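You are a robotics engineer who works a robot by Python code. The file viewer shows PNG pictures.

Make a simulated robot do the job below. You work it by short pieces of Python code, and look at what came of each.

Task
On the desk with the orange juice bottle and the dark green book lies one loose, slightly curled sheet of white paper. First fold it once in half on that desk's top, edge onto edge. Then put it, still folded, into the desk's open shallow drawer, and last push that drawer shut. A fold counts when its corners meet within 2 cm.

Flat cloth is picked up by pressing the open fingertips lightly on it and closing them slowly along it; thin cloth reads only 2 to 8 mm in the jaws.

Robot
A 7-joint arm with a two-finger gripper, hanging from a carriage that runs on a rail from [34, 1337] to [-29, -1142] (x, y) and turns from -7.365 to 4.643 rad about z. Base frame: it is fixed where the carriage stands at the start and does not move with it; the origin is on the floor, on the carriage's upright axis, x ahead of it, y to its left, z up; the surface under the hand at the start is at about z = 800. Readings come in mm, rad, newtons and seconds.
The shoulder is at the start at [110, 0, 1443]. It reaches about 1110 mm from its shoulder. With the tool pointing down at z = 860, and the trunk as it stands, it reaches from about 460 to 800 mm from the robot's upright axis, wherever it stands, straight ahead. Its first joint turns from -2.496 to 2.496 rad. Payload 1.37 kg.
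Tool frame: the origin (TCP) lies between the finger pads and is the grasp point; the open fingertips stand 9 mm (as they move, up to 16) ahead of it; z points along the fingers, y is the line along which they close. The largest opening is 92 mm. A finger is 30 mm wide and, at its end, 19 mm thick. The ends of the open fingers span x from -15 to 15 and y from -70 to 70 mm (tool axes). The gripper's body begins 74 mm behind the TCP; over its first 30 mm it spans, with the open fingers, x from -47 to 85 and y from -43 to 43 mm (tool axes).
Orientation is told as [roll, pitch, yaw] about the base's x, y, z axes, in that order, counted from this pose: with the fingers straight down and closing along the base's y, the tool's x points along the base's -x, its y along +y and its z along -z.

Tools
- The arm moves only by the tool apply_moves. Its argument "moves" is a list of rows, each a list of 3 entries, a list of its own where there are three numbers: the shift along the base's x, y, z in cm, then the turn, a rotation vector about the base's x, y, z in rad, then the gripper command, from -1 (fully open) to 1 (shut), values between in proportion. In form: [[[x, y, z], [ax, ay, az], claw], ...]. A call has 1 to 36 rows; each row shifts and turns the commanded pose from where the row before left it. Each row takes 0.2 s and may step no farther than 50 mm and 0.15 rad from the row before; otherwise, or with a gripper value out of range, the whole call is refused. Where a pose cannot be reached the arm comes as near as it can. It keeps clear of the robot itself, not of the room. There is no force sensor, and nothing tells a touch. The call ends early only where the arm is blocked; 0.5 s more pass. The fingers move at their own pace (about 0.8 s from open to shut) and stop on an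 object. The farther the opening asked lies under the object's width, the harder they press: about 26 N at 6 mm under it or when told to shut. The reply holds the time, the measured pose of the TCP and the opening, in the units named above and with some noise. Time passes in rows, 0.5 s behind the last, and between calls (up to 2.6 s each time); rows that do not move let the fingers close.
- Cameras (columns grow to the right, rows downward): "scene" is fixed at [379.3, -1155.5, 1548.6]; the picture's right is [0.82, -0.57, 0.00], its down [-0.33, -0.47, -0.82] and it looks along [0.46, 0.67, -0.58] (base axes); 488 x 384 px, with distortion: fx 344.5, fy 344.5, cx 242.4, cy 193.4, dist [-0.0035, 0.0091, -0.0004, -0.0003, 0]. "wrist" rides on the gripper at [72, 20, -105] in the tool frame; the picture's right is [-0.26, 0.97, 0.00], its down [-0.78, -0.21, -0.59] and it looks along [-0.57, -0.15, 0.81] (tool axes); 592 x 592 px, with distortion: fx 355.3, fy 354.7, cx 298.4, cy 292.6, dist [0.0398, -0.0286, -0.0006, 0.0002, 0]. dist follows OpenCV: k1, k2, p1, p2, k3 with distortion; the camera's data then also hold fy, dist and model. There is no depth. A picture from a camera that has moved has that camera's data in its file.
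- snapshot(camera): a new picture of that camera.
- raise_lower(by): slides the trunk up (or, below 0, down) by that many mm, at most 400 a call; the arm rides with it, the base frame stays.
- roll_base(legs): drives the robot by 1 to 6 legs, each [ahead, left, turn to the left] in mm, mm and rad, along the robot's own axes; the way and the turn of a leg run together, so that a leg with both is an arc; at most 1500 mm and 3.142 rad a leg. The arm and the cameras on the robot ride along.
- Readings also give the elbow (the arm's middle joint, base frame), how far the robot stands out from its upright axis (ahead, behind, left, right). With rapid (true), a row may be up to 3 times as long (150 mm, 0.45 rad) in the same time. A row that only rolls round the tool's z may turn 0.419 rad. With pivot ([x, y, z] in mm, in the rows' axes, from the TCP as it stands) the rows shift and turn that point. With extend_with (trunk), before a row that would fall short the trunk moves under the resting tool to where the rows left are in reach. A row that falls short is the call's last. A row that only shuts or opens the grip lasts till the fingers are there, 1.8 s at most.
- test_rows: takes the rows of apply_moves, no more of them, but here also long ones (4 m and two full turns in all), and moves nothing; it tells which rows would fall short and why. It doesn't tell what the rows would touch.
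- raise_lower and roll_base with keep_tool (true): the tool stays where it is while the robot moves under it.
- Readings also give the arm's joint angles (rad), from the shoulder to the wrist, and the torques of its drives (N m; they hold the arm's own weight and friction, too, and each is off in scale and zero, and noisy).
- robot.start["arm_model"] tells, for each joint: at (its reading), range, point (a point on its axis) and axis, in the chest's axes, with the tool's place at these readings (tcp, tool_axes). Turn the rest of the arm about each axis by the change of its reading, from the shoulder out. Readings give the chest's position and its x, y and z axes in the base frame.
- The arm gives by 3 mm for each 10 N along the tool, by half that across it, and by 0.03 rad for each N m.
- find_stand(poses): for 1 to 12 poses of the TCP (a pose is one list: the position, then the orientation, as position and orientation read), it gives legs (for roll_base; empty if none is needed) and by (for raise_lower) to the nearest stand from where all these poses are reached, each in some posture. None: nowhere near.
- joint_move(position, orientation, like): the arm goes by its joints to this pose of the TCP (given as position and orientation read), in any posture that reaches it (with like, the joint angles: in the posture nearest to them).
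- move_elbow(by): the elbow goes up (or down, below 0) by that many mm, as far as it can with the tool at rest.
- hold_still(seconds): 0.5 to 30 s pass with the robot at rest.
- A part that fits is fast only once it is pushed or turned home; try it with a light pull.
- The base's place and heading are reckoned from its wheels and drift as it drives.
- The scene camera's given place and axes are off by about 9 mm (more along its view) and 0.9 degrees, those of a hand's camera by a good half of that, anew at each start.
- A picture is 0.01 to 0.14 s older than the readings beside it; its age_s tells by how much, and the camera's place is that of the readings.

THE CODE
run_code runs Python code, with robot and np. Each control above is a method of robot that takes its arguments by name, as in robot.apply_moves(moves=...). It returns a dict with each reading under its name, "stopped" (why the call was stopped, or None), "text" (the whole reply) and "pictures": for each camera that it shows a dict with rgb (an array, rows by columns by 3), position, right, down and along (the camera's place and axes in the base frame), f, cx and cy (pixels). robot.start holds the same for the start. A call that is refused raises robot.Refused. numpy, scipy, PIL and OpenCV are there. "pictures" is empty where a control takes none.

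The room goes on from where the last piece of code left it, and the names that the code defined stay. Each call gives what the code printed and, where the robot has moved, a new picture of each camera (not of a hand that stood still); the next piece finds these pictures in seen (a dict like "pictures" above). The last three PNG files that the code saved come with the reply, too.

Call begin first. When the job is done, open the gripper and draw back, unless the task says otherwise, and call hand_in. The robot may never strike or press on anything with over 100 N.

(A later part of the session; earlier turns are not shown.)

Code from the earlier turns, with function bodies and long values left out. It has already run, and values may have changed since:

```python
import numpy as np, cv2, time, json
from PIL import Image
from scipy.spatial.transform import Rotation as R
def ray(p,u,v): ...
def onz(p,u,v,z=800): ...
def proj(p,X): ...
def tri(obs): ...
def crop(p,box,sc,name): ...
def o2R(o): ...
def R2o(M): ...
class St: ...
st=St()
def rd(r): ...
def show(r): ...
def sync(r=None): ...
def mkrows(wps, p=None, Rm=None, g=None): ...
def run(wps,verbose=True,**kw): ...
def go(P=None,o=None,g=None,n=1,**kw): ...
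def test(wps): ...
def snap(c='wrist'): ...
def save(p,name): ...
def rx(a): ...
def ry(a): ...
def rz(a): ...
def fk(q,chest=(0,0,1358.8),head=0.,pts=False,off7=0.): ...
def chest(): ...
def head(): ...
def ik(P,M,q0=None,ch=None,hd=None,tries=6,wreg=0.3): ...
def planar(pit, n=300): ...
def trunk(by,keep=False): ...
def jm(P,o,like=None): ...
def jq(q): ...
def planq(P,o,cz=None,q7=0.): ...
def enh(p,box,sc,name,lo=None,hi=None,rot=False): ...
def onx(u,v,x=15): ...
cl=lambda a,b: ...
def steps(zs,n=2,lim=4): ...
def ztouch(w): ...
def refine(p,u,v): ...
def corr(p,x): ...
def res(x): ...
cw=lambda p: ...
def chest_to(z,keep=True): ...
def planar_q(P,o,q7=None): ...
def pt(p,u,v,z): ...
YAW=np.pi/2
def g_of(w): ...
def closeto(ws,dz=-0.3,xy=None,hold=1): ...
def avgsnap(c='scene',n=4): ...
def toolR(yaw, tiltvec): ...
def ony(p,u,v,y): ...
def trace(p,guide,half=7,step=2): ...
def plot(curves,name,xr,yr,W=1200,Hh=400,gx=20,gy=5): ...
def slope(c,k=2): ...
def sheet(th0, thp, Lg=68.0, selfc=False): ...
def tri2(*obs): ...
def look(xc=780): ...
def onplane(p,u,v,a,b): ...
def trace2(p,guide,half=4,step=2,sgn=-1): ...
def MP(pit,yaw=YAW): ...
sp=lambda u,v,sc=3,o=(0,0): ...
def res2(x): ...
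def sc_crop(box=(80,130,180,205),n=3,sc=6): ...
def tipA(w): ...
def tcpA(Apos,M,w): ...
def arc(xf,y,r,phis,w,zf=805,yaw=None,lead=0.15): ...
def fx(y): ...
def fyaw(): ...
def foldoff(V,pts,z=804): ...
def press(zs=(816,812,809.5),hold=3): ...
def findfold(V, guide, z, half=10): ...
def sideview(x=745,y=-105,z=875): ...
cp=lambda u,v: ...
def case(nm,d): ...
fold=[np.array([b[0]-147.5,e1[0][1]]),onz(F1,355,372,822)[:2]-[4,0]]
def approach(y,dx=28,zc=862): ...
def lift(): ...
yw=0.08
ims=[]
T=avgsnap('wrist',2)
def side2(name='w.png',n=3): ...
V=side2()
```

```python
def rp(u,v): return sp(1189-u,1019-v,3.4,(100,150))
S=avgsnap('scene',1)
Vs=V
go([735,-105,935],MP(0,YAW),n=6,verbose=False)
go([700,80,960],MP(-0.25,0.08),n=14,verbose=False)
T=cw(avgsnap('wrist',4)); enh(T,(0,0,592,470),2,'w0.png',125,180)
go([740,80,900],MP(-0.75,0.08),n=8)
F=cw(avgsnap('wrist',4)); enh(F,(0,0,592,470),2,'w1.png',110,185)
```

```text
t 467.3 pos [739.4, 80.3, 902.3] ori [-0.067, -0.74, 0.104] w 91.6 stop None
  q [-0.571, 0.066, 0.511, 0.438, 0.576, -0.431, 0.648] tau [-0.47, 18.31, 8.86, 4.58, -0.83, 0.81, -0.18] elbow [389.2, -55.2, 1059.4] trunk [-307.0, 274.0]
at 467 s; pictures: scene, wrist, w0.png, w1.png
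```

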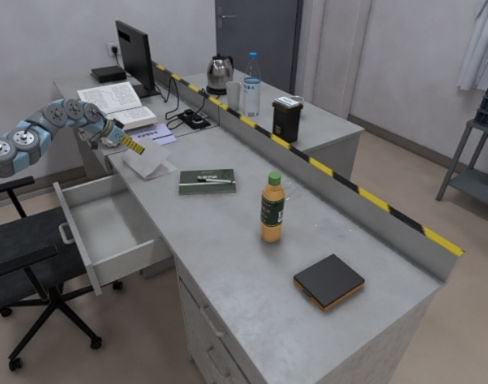

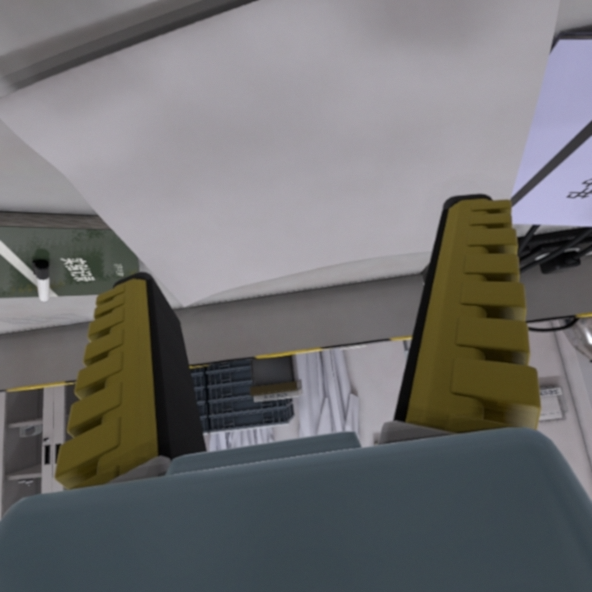

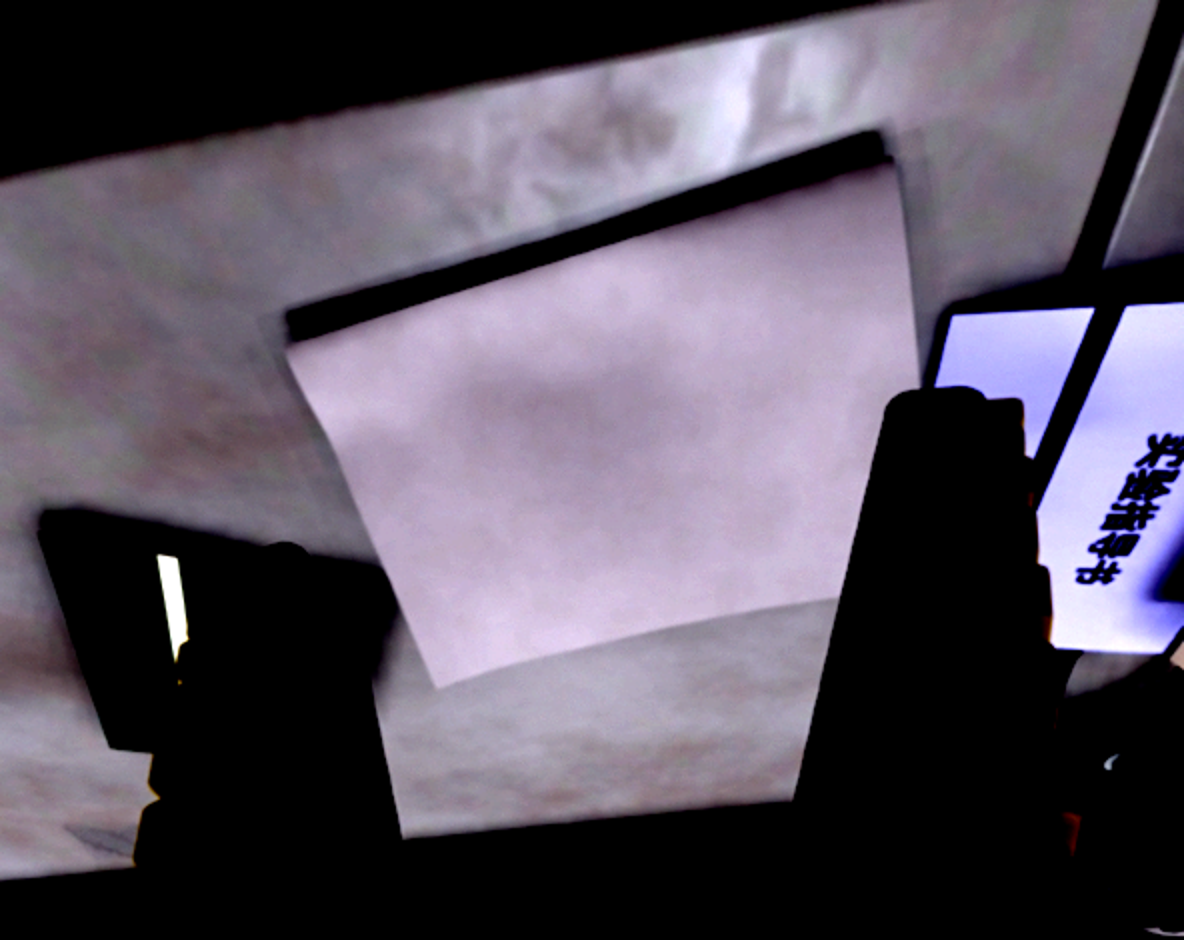

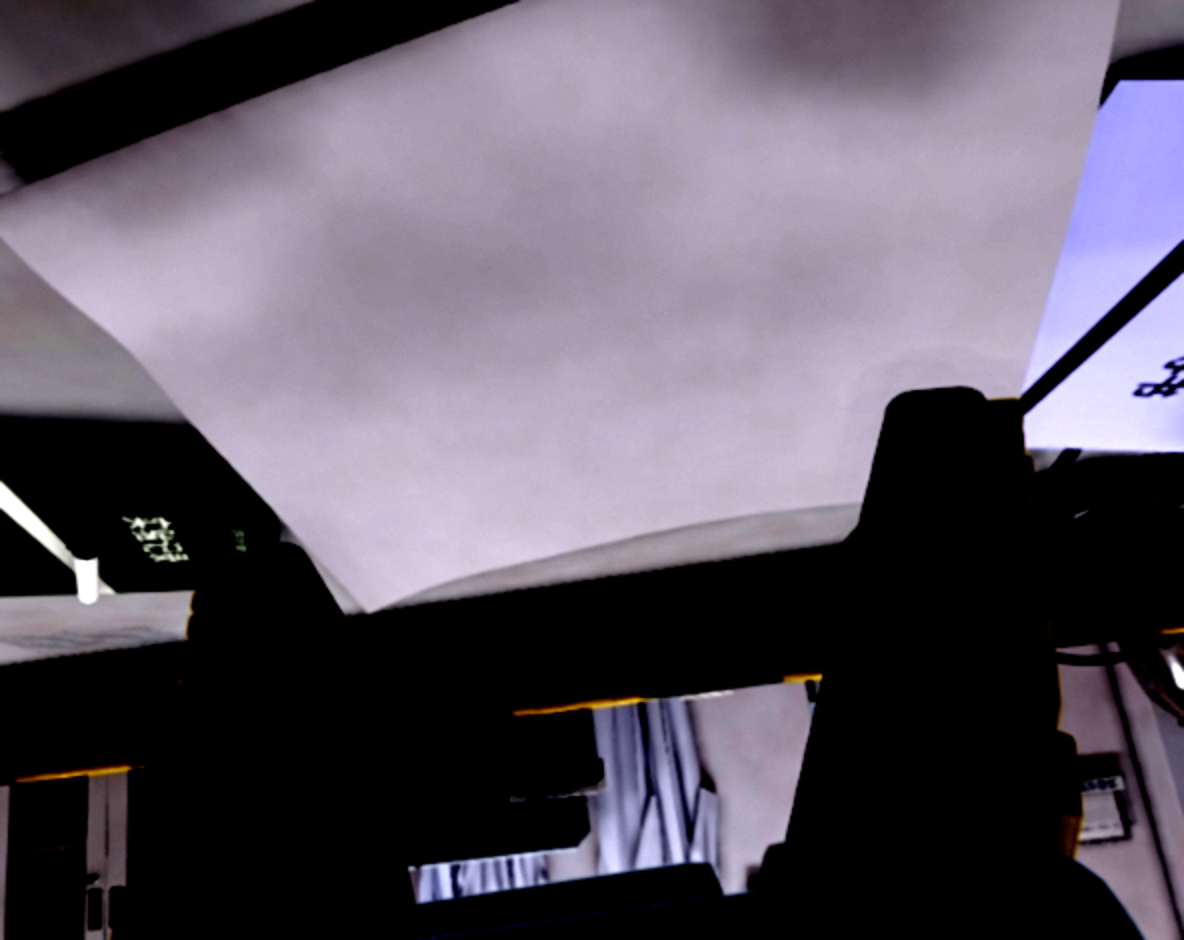

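```python
def segd(q,poly):
    best=1e9
    for a,b in zip(poly[:-1],poly[1:]):
        t=np.clip((q-a)@(b-a)/((b-a)@(b-a)),0,1); best=min(best,np.linalg.norm(q-a-t*(b-a)))
    return best
def match(V1,pts,V2,poly,rng_=(60,420)):
    out=[]
    for u,v in pts:
        o,d=ray(V1,u,v); ts=np.arange(*rng_,0.5); X=o+ts[:,None]*d; q=proj(V2,X)
        e=[segd(a,poly) for a in q]; i=int(np.argmin(e)); out.append(X[i]); print(X[i].round(0),round(e[i],1))
    return np.array(out)
p2=lambda L:np.array([sp(u,v,2) for u,v in L])
print('corner -y',tri([(Vs,*rp(855,158)),(T,*sp(438,687,2)),(F,*sp(371,611,2))]))
print('fold -y',tri([(Vs,*rp(312,708)),(T,*sp(287,354,2))]))
print('kink',tri([(Vs,*rp(468,580)),(T,*sp(330,440,2)),(F,*sp(122,345,2))]))
print('free edge via F')
match(Vs,[rp(*a) for a in [(855,158),(785,163),(700,155),(630,147),(560,135),(500,108),(435,80)]],F,p2([(371,611),(440,583),(520,561),(650,529),(740,513),(860,503),(1000,495)]))
print('free edge via T')
match(Vs,[rp(*a) for a in [(855,158),(785,163),(700,155),(630,147),(560,135),(500,108),(435,80)]],T,p2([(438,687),(520,664),(650,631),(740,612),(835,598),(960,580)]))
print('+y edge')
match(Vs,[rp(*a) for a in [(435,80),(340,160),(240,238),(190,277),(148,318)]],T,p2([(896,163),(908,280),(919,385),(945,600)]))
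print('-y edge')
match(Vs,[rp(*a) for a in [(312,708),(340,665),(400,622),(468,580),(540,490),(620,408),(700,325),(855,158)]],T,p2([(287,354),(330,440),(375,555),(438,687)]))
```

```text
corner -y (array([852.056, -11.58 , 877.121]), [0.7, 1.2, 1.5])
fold -y (array([723.03 , -28.297, 813.222]), [0.1, 0.1])
kink (array([755.862, -25.119, 824.854]), [1.3, 1.9, 0.6])
free edge via F
[897.  54. 855.] 0.0
[853.  16. 871.] 0.7
[847.  40. 871.] 0.0
[844.  71. 869.] 0.0
[839. 106. 868.] 0.0
[838. 149. 870.] 0.0
[831. 186. 876.] 0.0
free edge via T
[852. -11. 876.] 0.1
[854.  17. 870.] 0.0
[852.  50. 868.] 0.0
[849.  83. 865.] 0.0
[853. 140. 860.] 0.0
[840. 155. 869.] 0.0
[830. 182. 877.] 0.0
+y edge
[831. 187. 876.] 11.8
[795. 191. 859.] 0.1
[756. 185. 845.] 0.1
[737. 182. 838.] 0.3
[721. 181. 829.] 0.4
-y edge
[723. -28. 813.] 0.4
[730. -26. 818.] 0.2
[743. -26. 822.] 0.3
[757. -25. 825.] 0.3
[775. -23. 837.] 0.3
[793. -22. 847.] 0.2
[813. -19. 857.] 0.1
[851. -13. 877.] 0.2
at 467 s; pictures: none, as the robot has not moved
```

```python
yw=fyaw()-np.pi/2; print(yw)
def fp(c,r):  # point at offset c along fold from its middle, r from the fold
    m=(np.array(fold[0][:2])+np.array(fold[1][:2]))/2; t=np.array([-np.sin(yw),np.cos(yw)]); n=np.array([np.cos(yw),np.sin(yw)])
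    return m+c*t+r*n
P=fp(10,13)
go([715,80,900],MP(0,yw),g=g_of(50),n=10)
go([*P,850],n=5)
ims=[]
for z in [836,828,824,822,820,818,816,814,812,810]:
    r=run([([*P,z],None,None,2)],verbose=False); print(z,r['position'],r['width'],r['joint torques'][:4],r['chest position'][2])
    if z in (828,822,816,810): ims.append(sc_crop(n=1))
Image.fromarray(np.vstack([np.hstack(ims[:2]),np.hstack(ims[2:])])).save('s.png')
```

```text
0.09738595933443994
t 469.9 pos [715.8, 81.5, 902.6] ori [-0.002, 0.003, 0.092] w 51.1 stop None
  q [-0.686, 0.258, 0.443, 0.248, 0.627, -0.639, 0.126] tau [-1.08, 20.98, 9.02, 6.16, -0.08, -0.15, -0.22] elbow [495.2, 33.4, 1146.6] trunk [-307.0, 274.0]
t 471.4 pos [715.0, 79.7, 852.1] ori [-0.002, 0.005, 0.092] w 51.1 stop None
  q [-0.745, 0.262, 0.436, 0.19, 0.579, -0.579, 0.058] tau [-0.41, 21.07, 10.15, 5.29, -0.17, -0.13, -0.17] elbow [491.3, 46.9, 1130.4] trunk [-324.0, 257.0]
836 [715.4, 80.4, 837.4] 51.1 [-0.37, 22.26, 9.37, 5.6] 1409.0
828 [716.2, 79.1, 828.7] 55.8 [0.19, 21.73, 8.96, 6.21] 1409.0
824 [716.4, 79.4, 825.9] 49.0 [0.39, 21.32, 9.02, 5.89] 1409.0
822 [715.1, 79.3, 823.6] 49.0 [-0.43, 21.36, 9.13, 4.79] 1409.0
820 [715.6, 78.7, 821.3] 49.0 [-0.26, 21.79, 9.57, 5.47] 1409.0
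818 [716.7, 78.7, 820.7] 49.0 [0.08, 22.09, 8.08, 6.92] 1409.0
816 [716.7, 81.2, 818.8] 49.0 [0.33, 20.92, 9.14, 6.42] 1409.0
814 [716.1, 79.3, 816.8] 49.0 [0.28, 16.95, 8.17, 1.41] 1409.1
812 [717.0, 80.2, 816.9] 49.5 [-0.54, 9.41, 5.35, -2.66] 1409.1
810 [716.9, 80.1, 816.7] 49.6 [0.68, -0.76, 1.18, -10.38] 1409.2
at 482 s; pictures: scene, wrist, s.png
```

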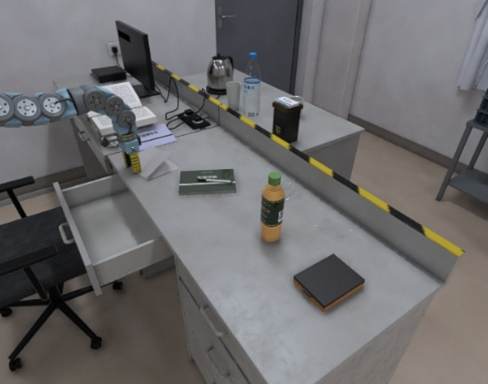

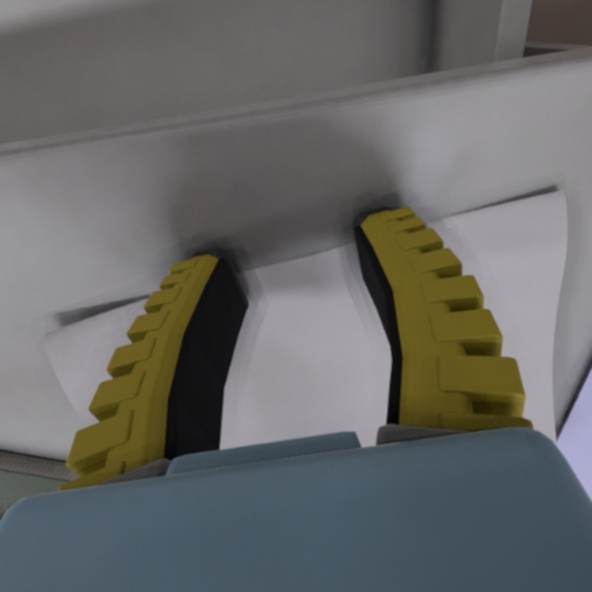

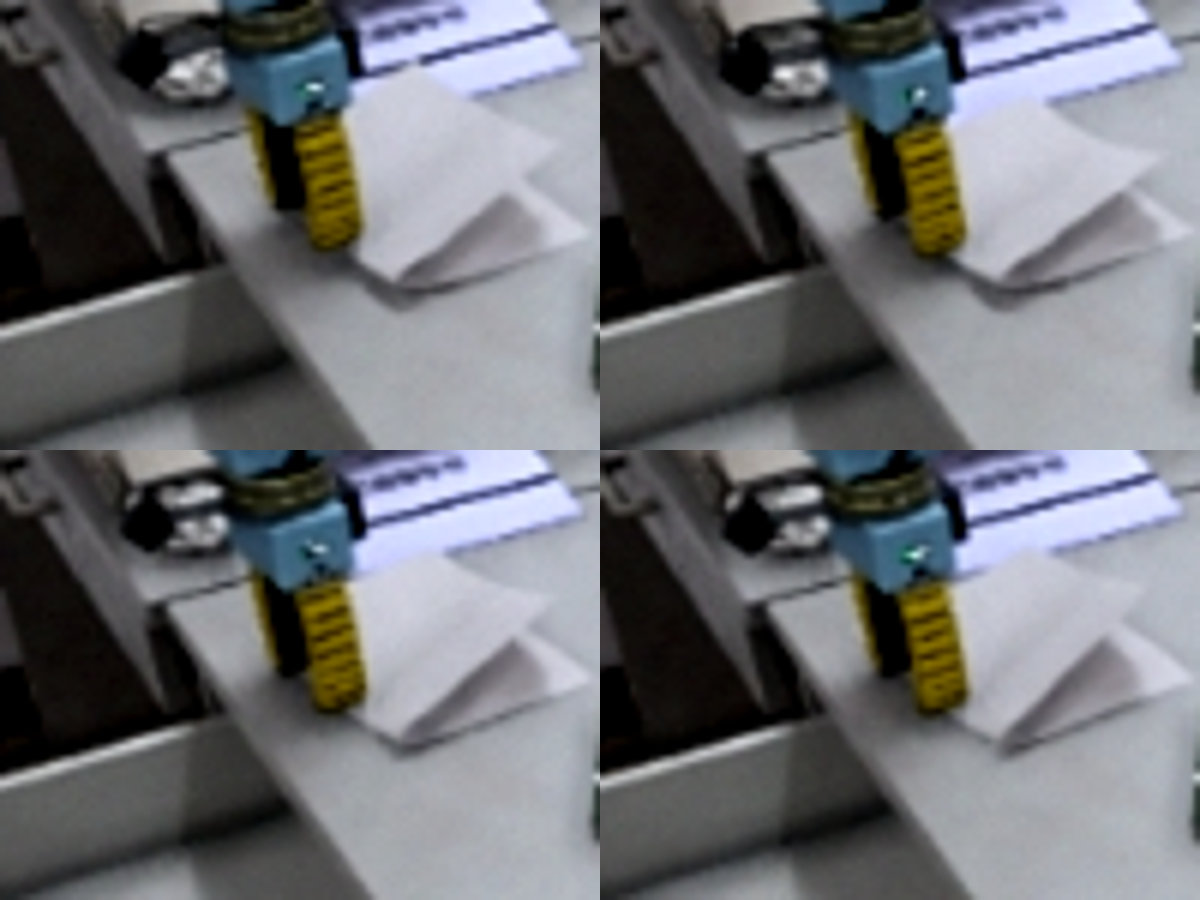

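```python
W=cw(avgsnap('wrist',4)); enh(W,(0,130,592,460),2,'w0.png',70,185)
for u,v in [(46,338),(140,302),(245,273),(350,245),(445,218),(564,192)]: print(onz(W,u,v,801).round(1))
print(fold, st.last['position'])
for u,v in [(200,255),(225,255),(358,218),(385,210),(410,210)]: print('tip',onz(W,u,v,801).round(1))
r=robot.hold_still(seconds=10)
Image.fromarray(sc_crop(box=(110,130,190,190),n=6,sc=12)).save('s.png')
```

```text
[735.5 -38.9 801. ]
[723.4  11.8 801. ]
[716.7  59.5 801. ]
[711.3 102.4 801. ]
[706.3 137.2 801. ]
[703.7 176.7 801. ]
[array([713.212, -32.469]), array([693.581, 168.469])] [716.9, 80.1, 816.7]
tip [705.7  44.5 801. ]
tip [707.3  54.  801. ]
tip [700.8 106.2 801. ]
tip [699.4 115.9 801. ]
tip [701.  124.7 801. ]
at 492 s; pictures: scene, wrist, w0.png, s.png
```

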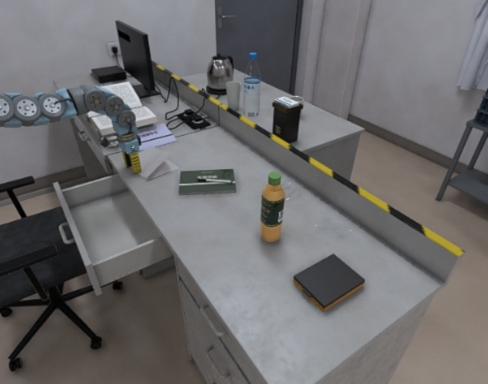

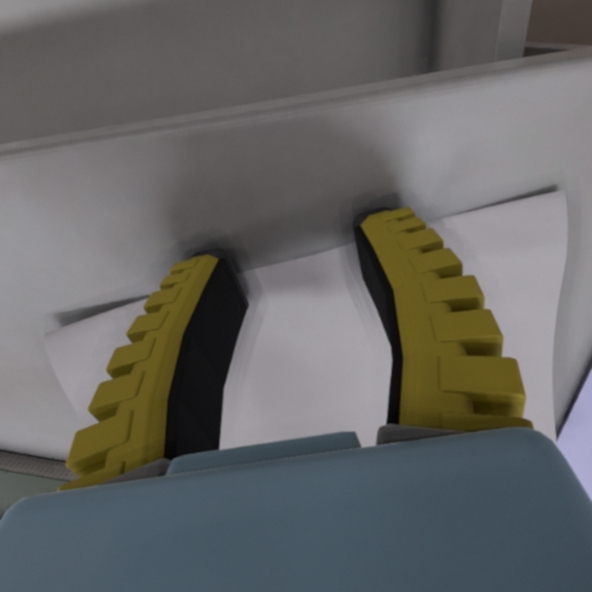

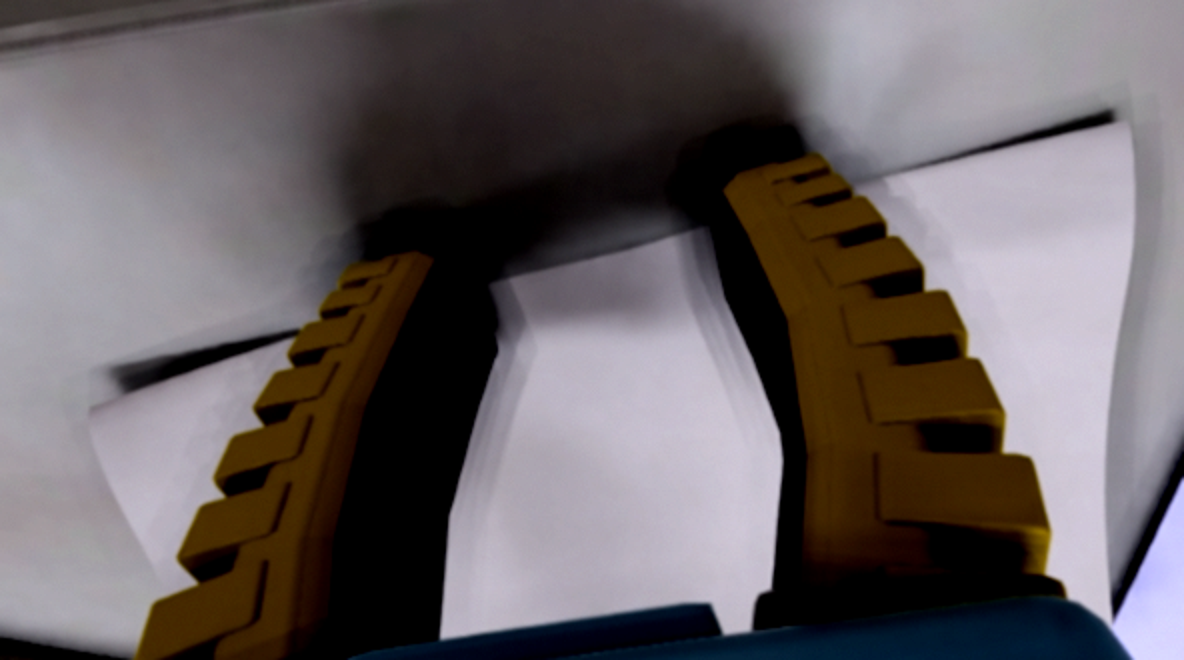

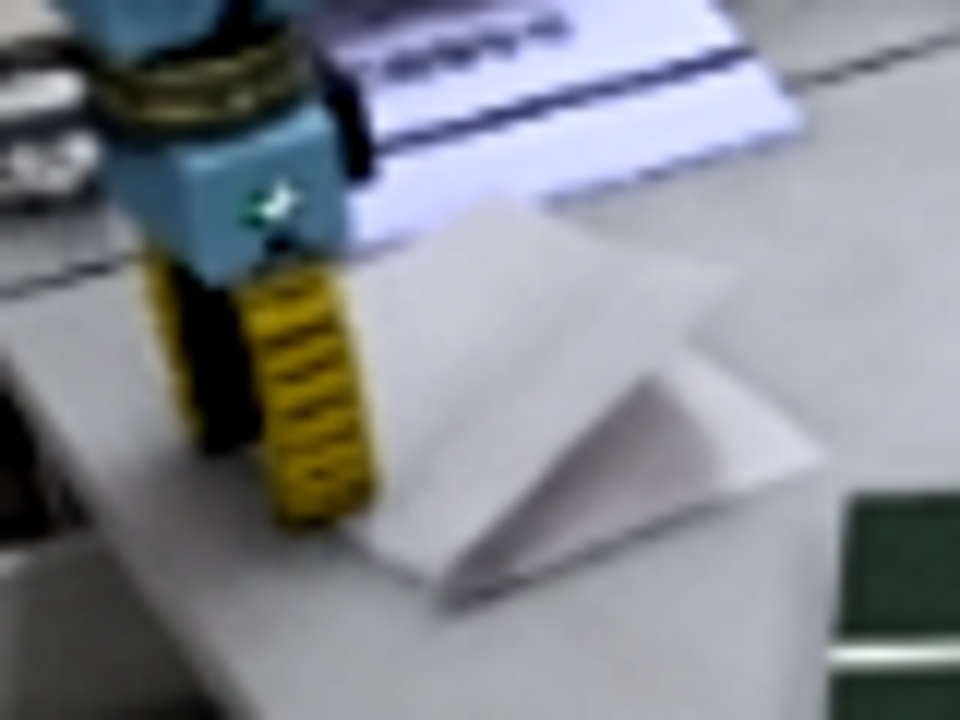

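```python
fold=[np.array([727.0,-30]),np.array([702.5,178])]
yw=fyaw()-np.pi/2; print(yw)
bx=(110,130,190,190)
ims=[]
x,y=st.p[:2]
run([([x,y,820],None,None,3),([x,y,835],None,None,4),([x,y,860],None,None,4),(None,None,None,3)],verbose=False)
ims.append(sc_crop(box=bx,n=2,sc=7))
for r_ in [12,20,32]:
    P=fp(6,r_)
    run([([*P,862],MP(0,yw),None,2),([*P,836],None,None,3),([*P,822],None,None,4),([*P,814],None,None,4),(None,None,None,3)])
    ims.append(sc_crop(box=bx,n=2,sc=7))
    if r_==12:
        W=cw(avgsnap('wrist',2)); enh(W,(0,130,592,460),2,'w0.png',70,185)
    run([([*P,822],None,None,3),([*P,836],None,None,4),([*P,868],None,None,4),(None,None,None,3)],verbose=False)
ims.append(sc_crop(box=bx,n=2,sc=7)); ims.append(ims[-1]*0)
Image.fromarray(np.vstack([np.hstack(ims[:2]),np.hstack(ims[2:4]),np.hstack(ims[4:])])).save('s.png')
```

```text
0.11724821457990697
t 498.6 pos [726.3, 83.7, 817.3] ori [0.001, 0.004, 0.114] w 49.7 stop None
  q [-0.71, 0.302, 0.377, 0.124, 0.436, -0.518, -0.051] tau [0.17, 16.6, 6.9, 1.68, -0.34, -0.17, -0.17] elbow [507.3, 67.9, 1128.1] trunk [-324.0, 257.0]
t 505.0 pos [735.1, 83.0, 817.1] ori [-0.001, 0.005, 0.116] w 47.1 stop None
  q [-0.67, 0.323, 0.347, 0.103, 0.37, -0.504, -0.075] tau [-1.22, 14.62, 3.83, -0.59, -0.14, -0.37, -0.14] elbow [517.1, 74.5, 1136.2] trunk [-324.0, 257.0]
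t 511.2 pos [746.9, 85.0, 817.4] ori [0.0, 0.006, 0.116] w 50.2 stop None
  q [-0.613, 0.361, 0.307, 0.065, 0.276, -0.476, -0.103] tau [0.27, 15.78, 3.05, -0.25, -0.23, 0.54, -0.3] elbow [539.0, 82.8, 1147.7] trunk [-324.0, 257.0]
at 514 s; pictures: scene, wrist, w0.png, s.png
```

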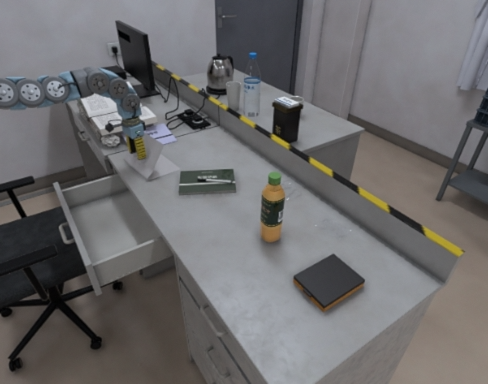

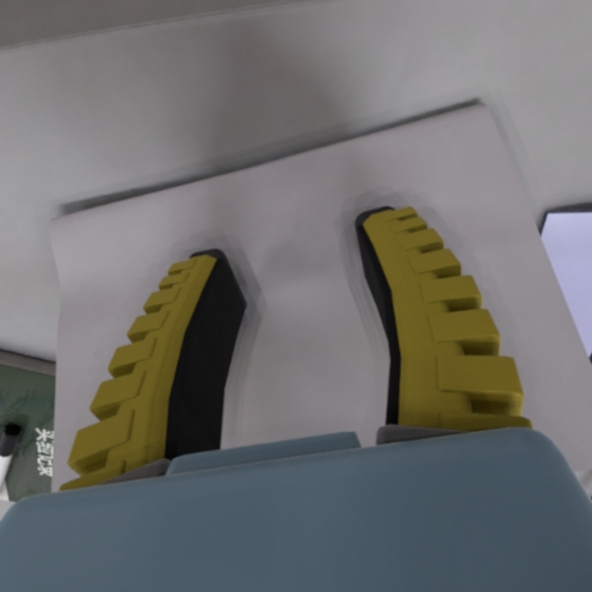

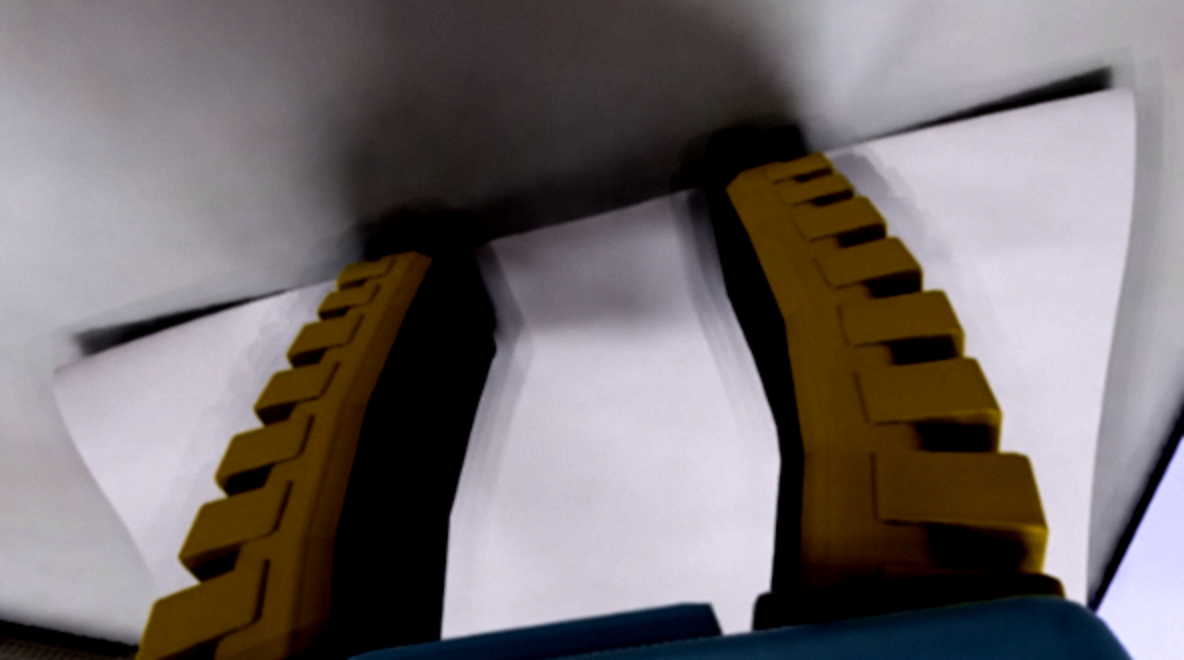

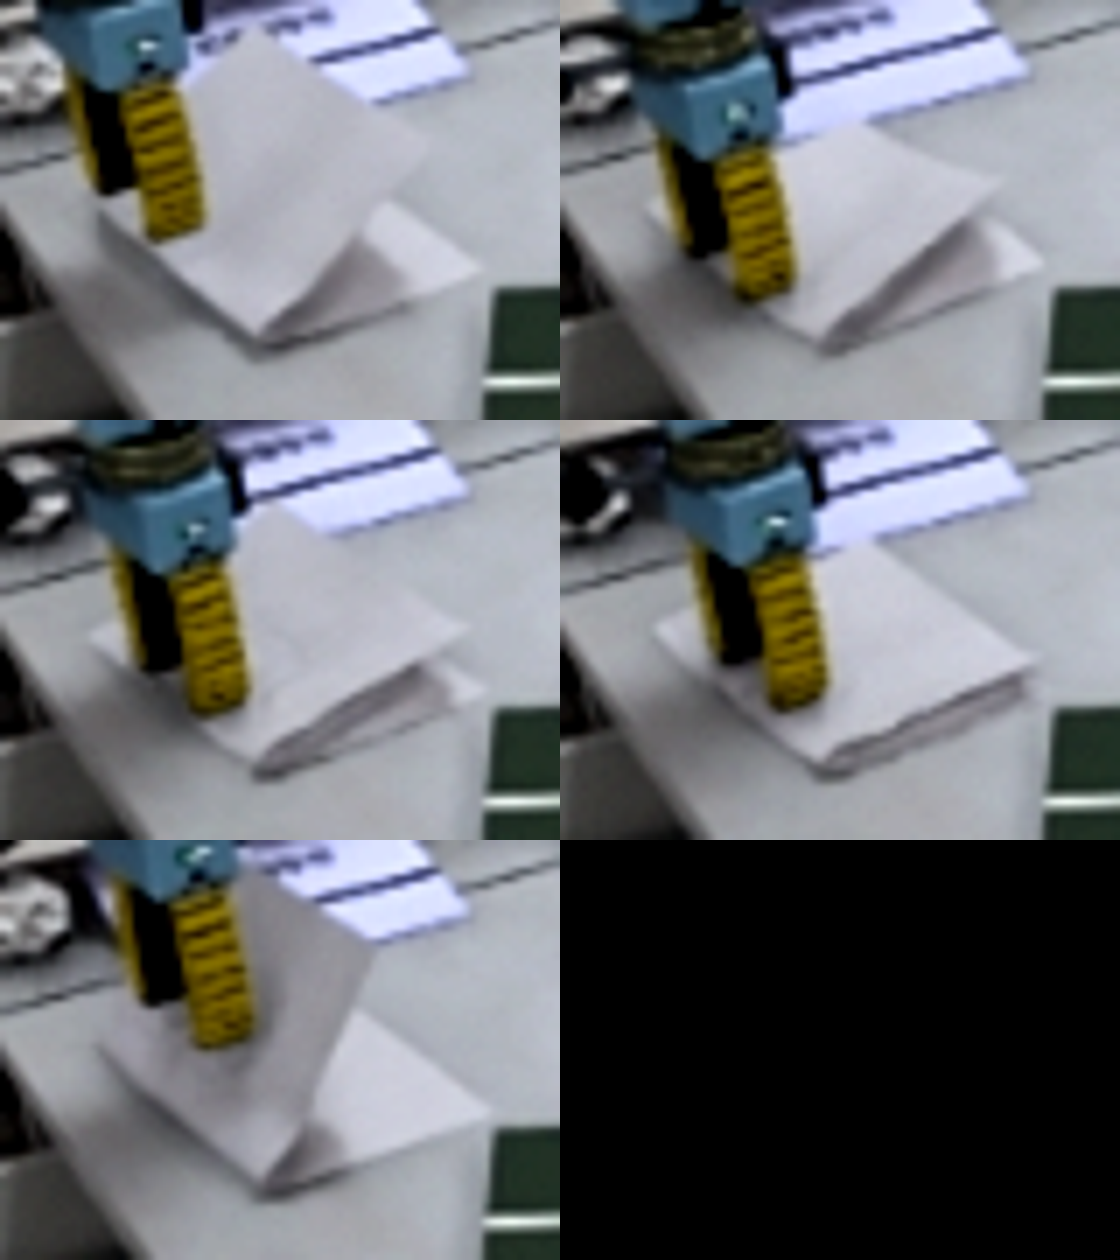

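```python
run([([725,82,872],None,None,4),([690,80,885],None,None,5),([660,80,900],None,None,4),(None,None,None,4)])
ims=[sc_crop(box=(100,120,190,190),n=3,sc=10)]
Image.fromarray(ims[0]).save('s.png')
T=cw(avgsnap('wrist',3)); enh(T,(0,0,592,470),2,'w0.png',90,185)
go([665,-110,935],MP(0,yw),n=8,g=-1,verbose=False)
go([735,-125,935],MP(0,YAW),n=12,g=-1,verbose=False)
go([745,-115,875],toolR(YAW-0.15,[0.45,0,0]),n=6,g=-1,verbose=False)
V=avgsnap('wrist',3); enh(V,(100,150,450,450),3.4,'w.png',60,185,rot=True); V=cw(V)
```

```text
t 517.8 pos [662.4, 81.3, 902.3] ori [0.0, 0.006, 0.116] w 50.2 stop None
  q [-0.672, 0.18, 0.518, 0.33, 0.932, -0.658, 0.319] tau [0.21, 19.1, 9.49, 3.95, -0.13, 0.03, -0.27] elbow [459.5, -12.5, 1137.0] trunk [-324.0, 257.0]
at 524 s; pictures: scene, wrist, s.png, w0.png, w.png
```

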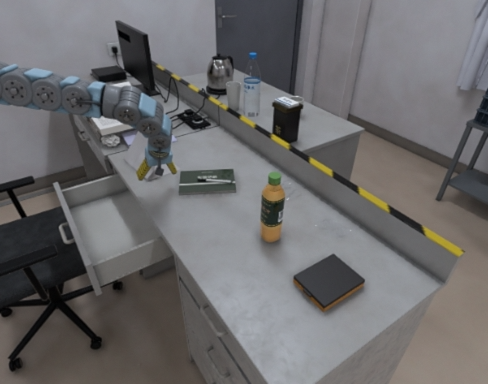

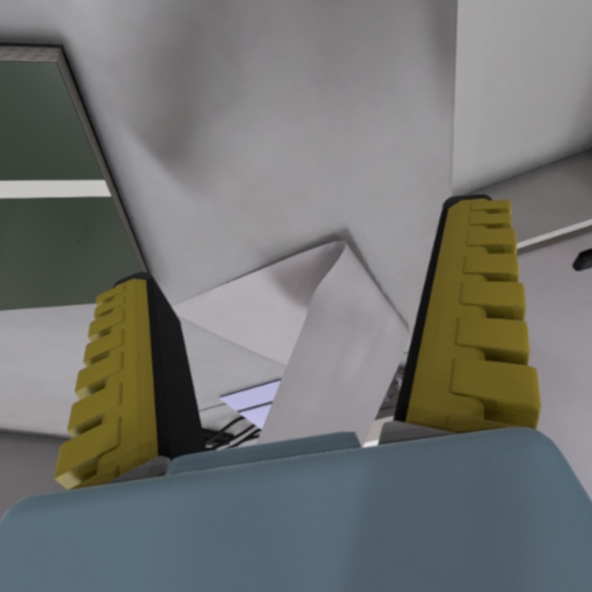

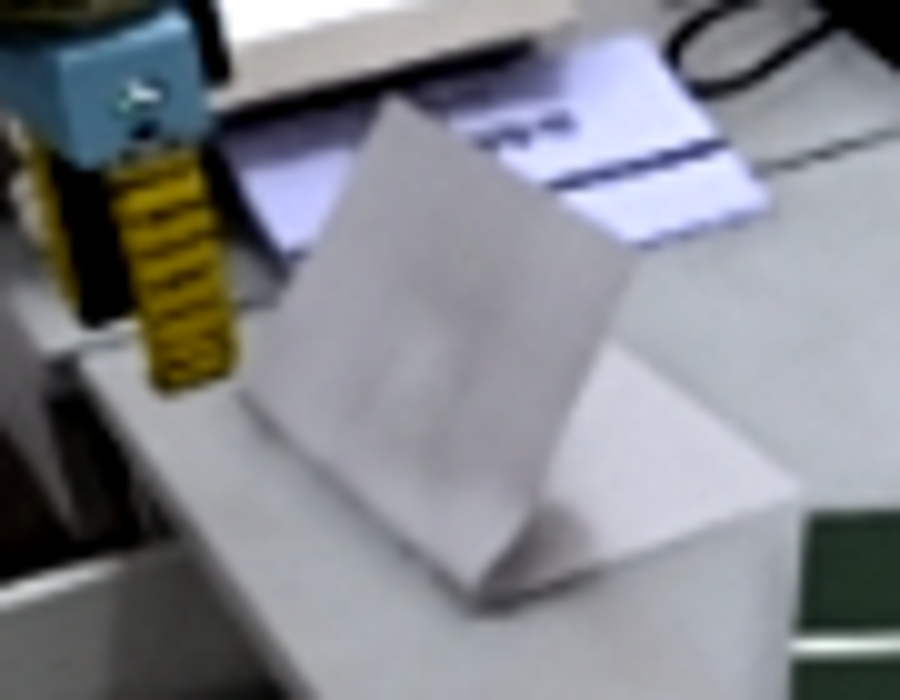

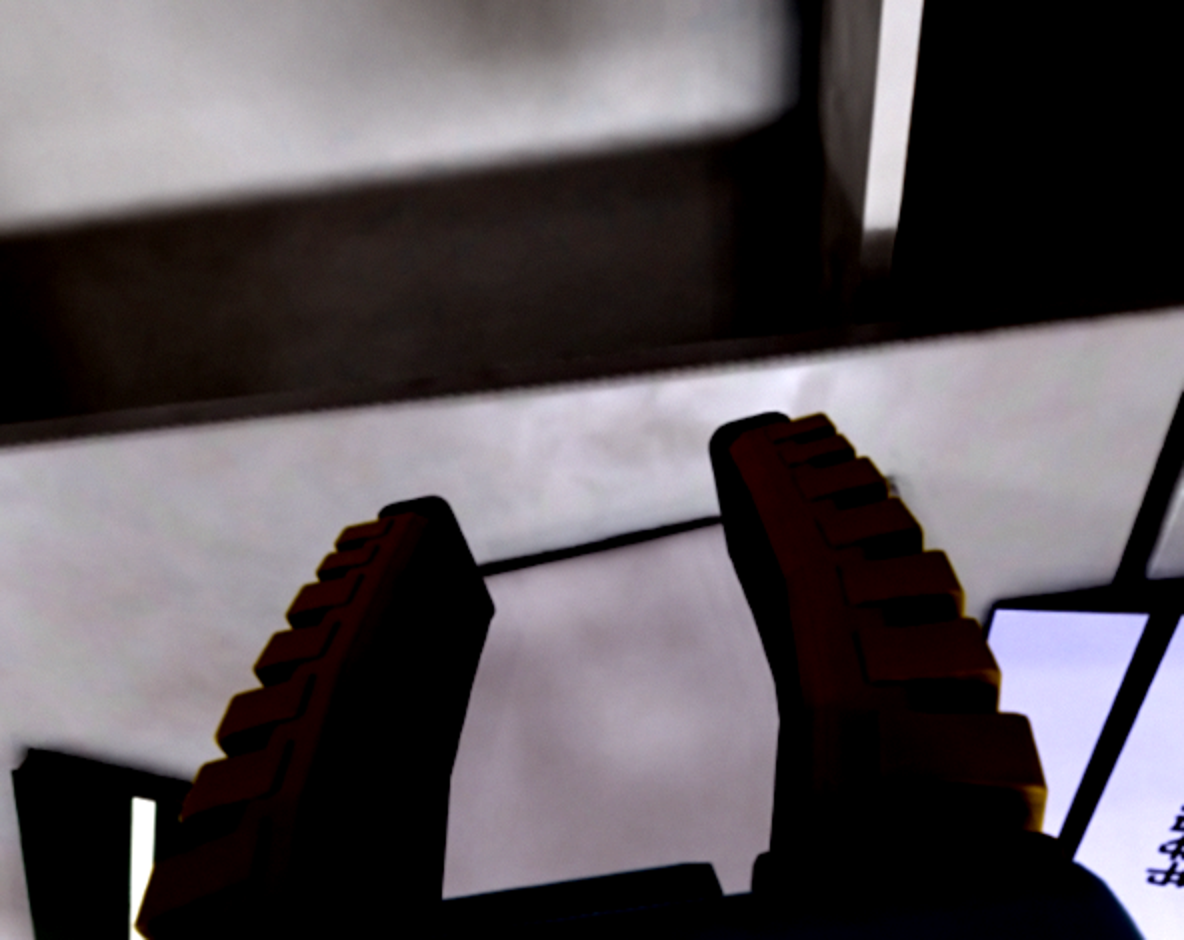

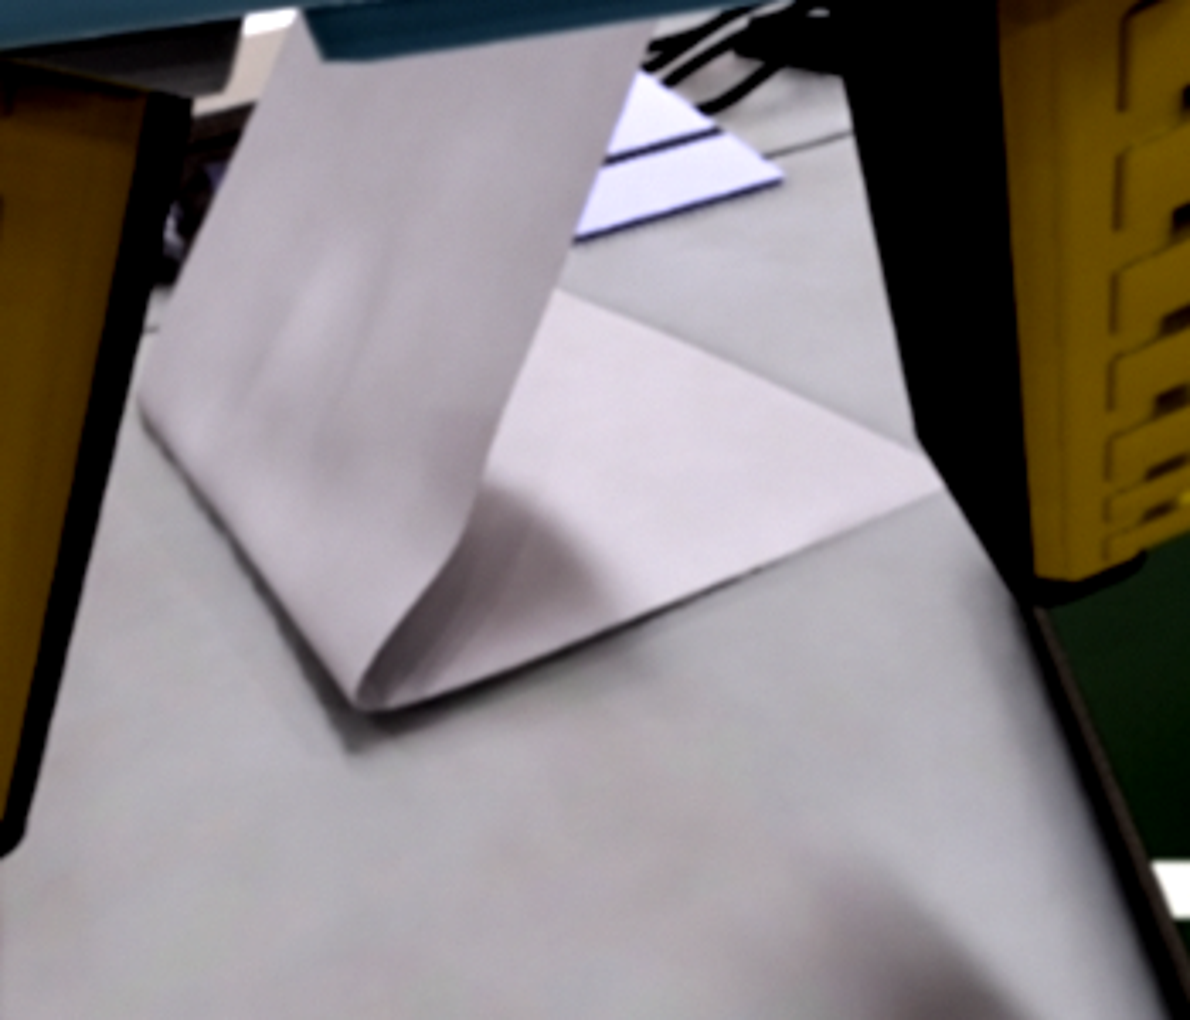

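```python
d=np.array([861-714,-18+33,0.]);d/=np.linalg.norm(d); nrm=np.array([-d[1],d[0],0])
for u,v in [(940,492),(750,572),(560,648),(450,692),(385,711),(357,703),(375,660),(420,595),(462,538),(490,450),(560,280),(650,25)]:
    o,dd=ray(V,*rp(u,v)); t=(np.array([724,-28,0])-o)@nrm/(dd@nrm); print(u,v,(o+t*dd).round(0))
go([700,-130,900],MP(0,YAW),n=5,verbose=False)
tiles=[]
for w in [92,80,70,58]:
    r=run([(None,None,g_of(w),1),(None,None,None,3)],verbose=False)
    p=cw(avgsnap('wrist',2)); Rm=o2R(r['orientation']); P0=np.array(r['position'])
    # rectify on tool plane x=15
    ys=np.arange(-80,80,0.25); zs=np.arange(-40,25,0.25); Y,Z=np.meshgrid(ys,zs)
    Xt=np.stack([np.full(Y.size,15.),Y.ravel(),Z.ravel()],1)@Rm.T+P0
    uv=proj(p,Xt).astype(np.float32).reshape(*Y.shape,2)
    im=cv2.remap(p['rgb'],uv[...,0],uv[...,1],cv2.INTER_LINEAR); im=np.clip(im*1.6,0,255).astype(np.uint8)
    im[::40,:]=(255,0,0); im[:,::40]=(255,0,0); im[160,:]=(0,255,0); im[:,320]=(0,255,0)
    tiles.append(im); print(w,r['width'])
Image.fromarray(np.vstack(tiles)).resize((1280*1,2080//2*2//2*2//1)).resize((800,1300)).save('f.png')
```

```text
940 492 [877. -12. 788.]
750 572 [822. -18. 790.]
560 648 [773. -23. 793.]
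450 692 [748. -26. 795.]
385 711 [734. -27. 797.]
357 703 [729. -27. 802.]
375 660 [735. -27. 810.]
420 595 [747. -26. 819.]
462 538 [757. -25. 828.]
490 450 [767. -24. 843.]
560 280 [787. -22. 870.]
650 25 [812. -19. 908.]
92 91.8
80 80.0
70 70.4
58 58.6
at 530 s; pictures: scene, wrist, f.png
```

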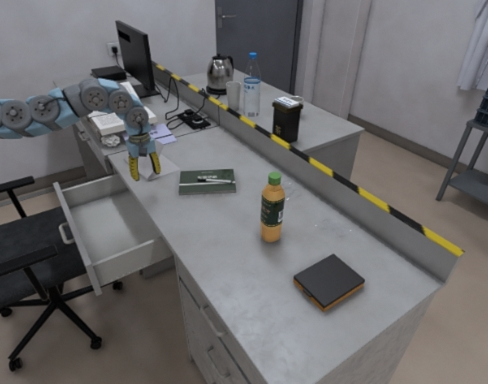

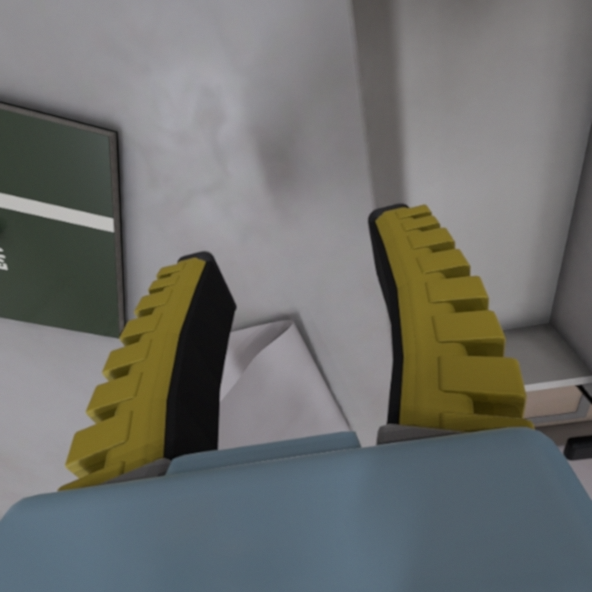

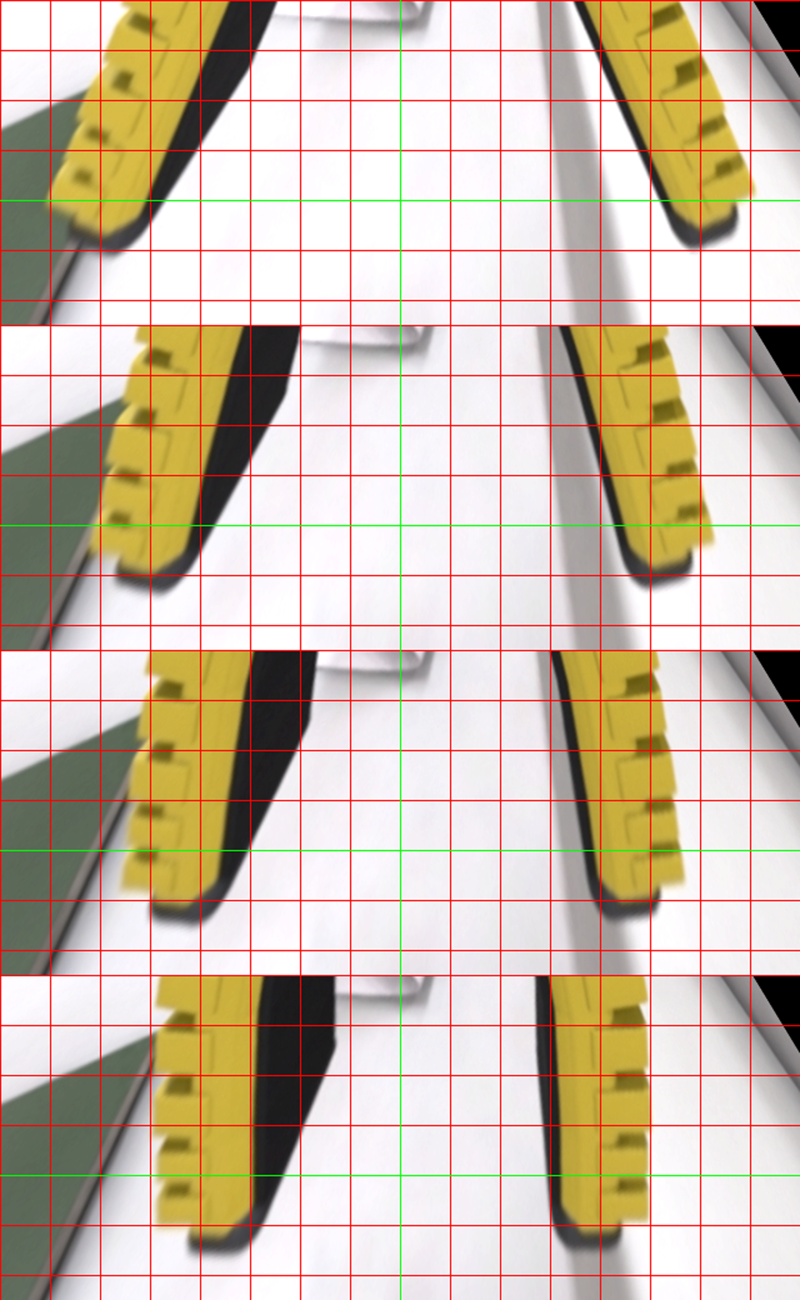

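```python
fold=[np.array([726.0,-33]),np.array([703.0,176])]
yw=fyaw()-np.pi/2; print(yw)
PIT=-0.07
def Mc(): return R.from_rotvec(PIT*np.array([-np.sin(yw),np.cos(yw),0])).as_matrix()@o2R([0,0,YAW+yw])
def arcpts(c,r0,ths):
    out=[]
    rt=r0+44.5   # TCP r at the end
    Rr=rt+52
    for th in ths:
        a=np.radians(th); out.append([*fp(c,Rr*np.cos(a)-52),818+Rr*np.sin(a)])
    return out,rt
go([680,-60,925],Mc(),g=g_of(70),n=6,verbose=False)
c=0;r0=3
A,rt=arcpts(c,r0,[62,50,38,26,14,6])
go([*fp(c,-25),915],n=6,verbose=False)
run([(a,None,None,3) for a in A])
ims=[sc_crop(box=bx,n=2,sc=7)]
W=cw(avgsnap('wrist',2)); enh(W,(0,100,592,460),2,'w0.png',60,185)
P=fp(c,rt)
for z in [822,819,817,815]:
    r=run([([*P,z],None,None,2)],verbose=False); print(z,r['position'],r['width'],r['joint torques'][:4],r['chest position'][2])
ims.append(sc_crop(box=bx,n=2,sc=7))
W=cw(avgsnap('wrist',2)); enh(W,(0,100,592,460),2,'w1.png',60,185)
Image.fromarray(np.hstack(ims)).save('s.png')
```

```text
0.10960680139216672
t 537.6 pos [762.2, 77.6, 830.9] ori [-0.073, 0.005, 1.677] w 70.5 stop None
  q [-0.618, 0.344, 0.318, 0.08, 0.314, -0.457, -1.663] tau [-0.48, 26.02, 5.96, 7.62, -0.1, 0.32, -0.12] elbow [527.1, 76.0, 1154.7] trunk [-334.0, 247.0]
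822 [763.2, 76.6, 824.0] 70.5 [-1.07, 24.74, 5.28, 5.58] 1424.3
819 [763.2, 78.5, 822.1] 70.5 [-0.52, 25.12, 4.95, 5.9] 1424.3
817 [762.0, 77.8, 820.0] 70.5 [-0.06, 25.77, 4.77, 7.29] 1424.3
815 [762.8, 78.1, 818.1] 70.5 [-0.19, 21.37, 3.21, 6.27] 1424.4
at 542 s; pictures: scene, wrist, w0.png, w1.png, s.png
```

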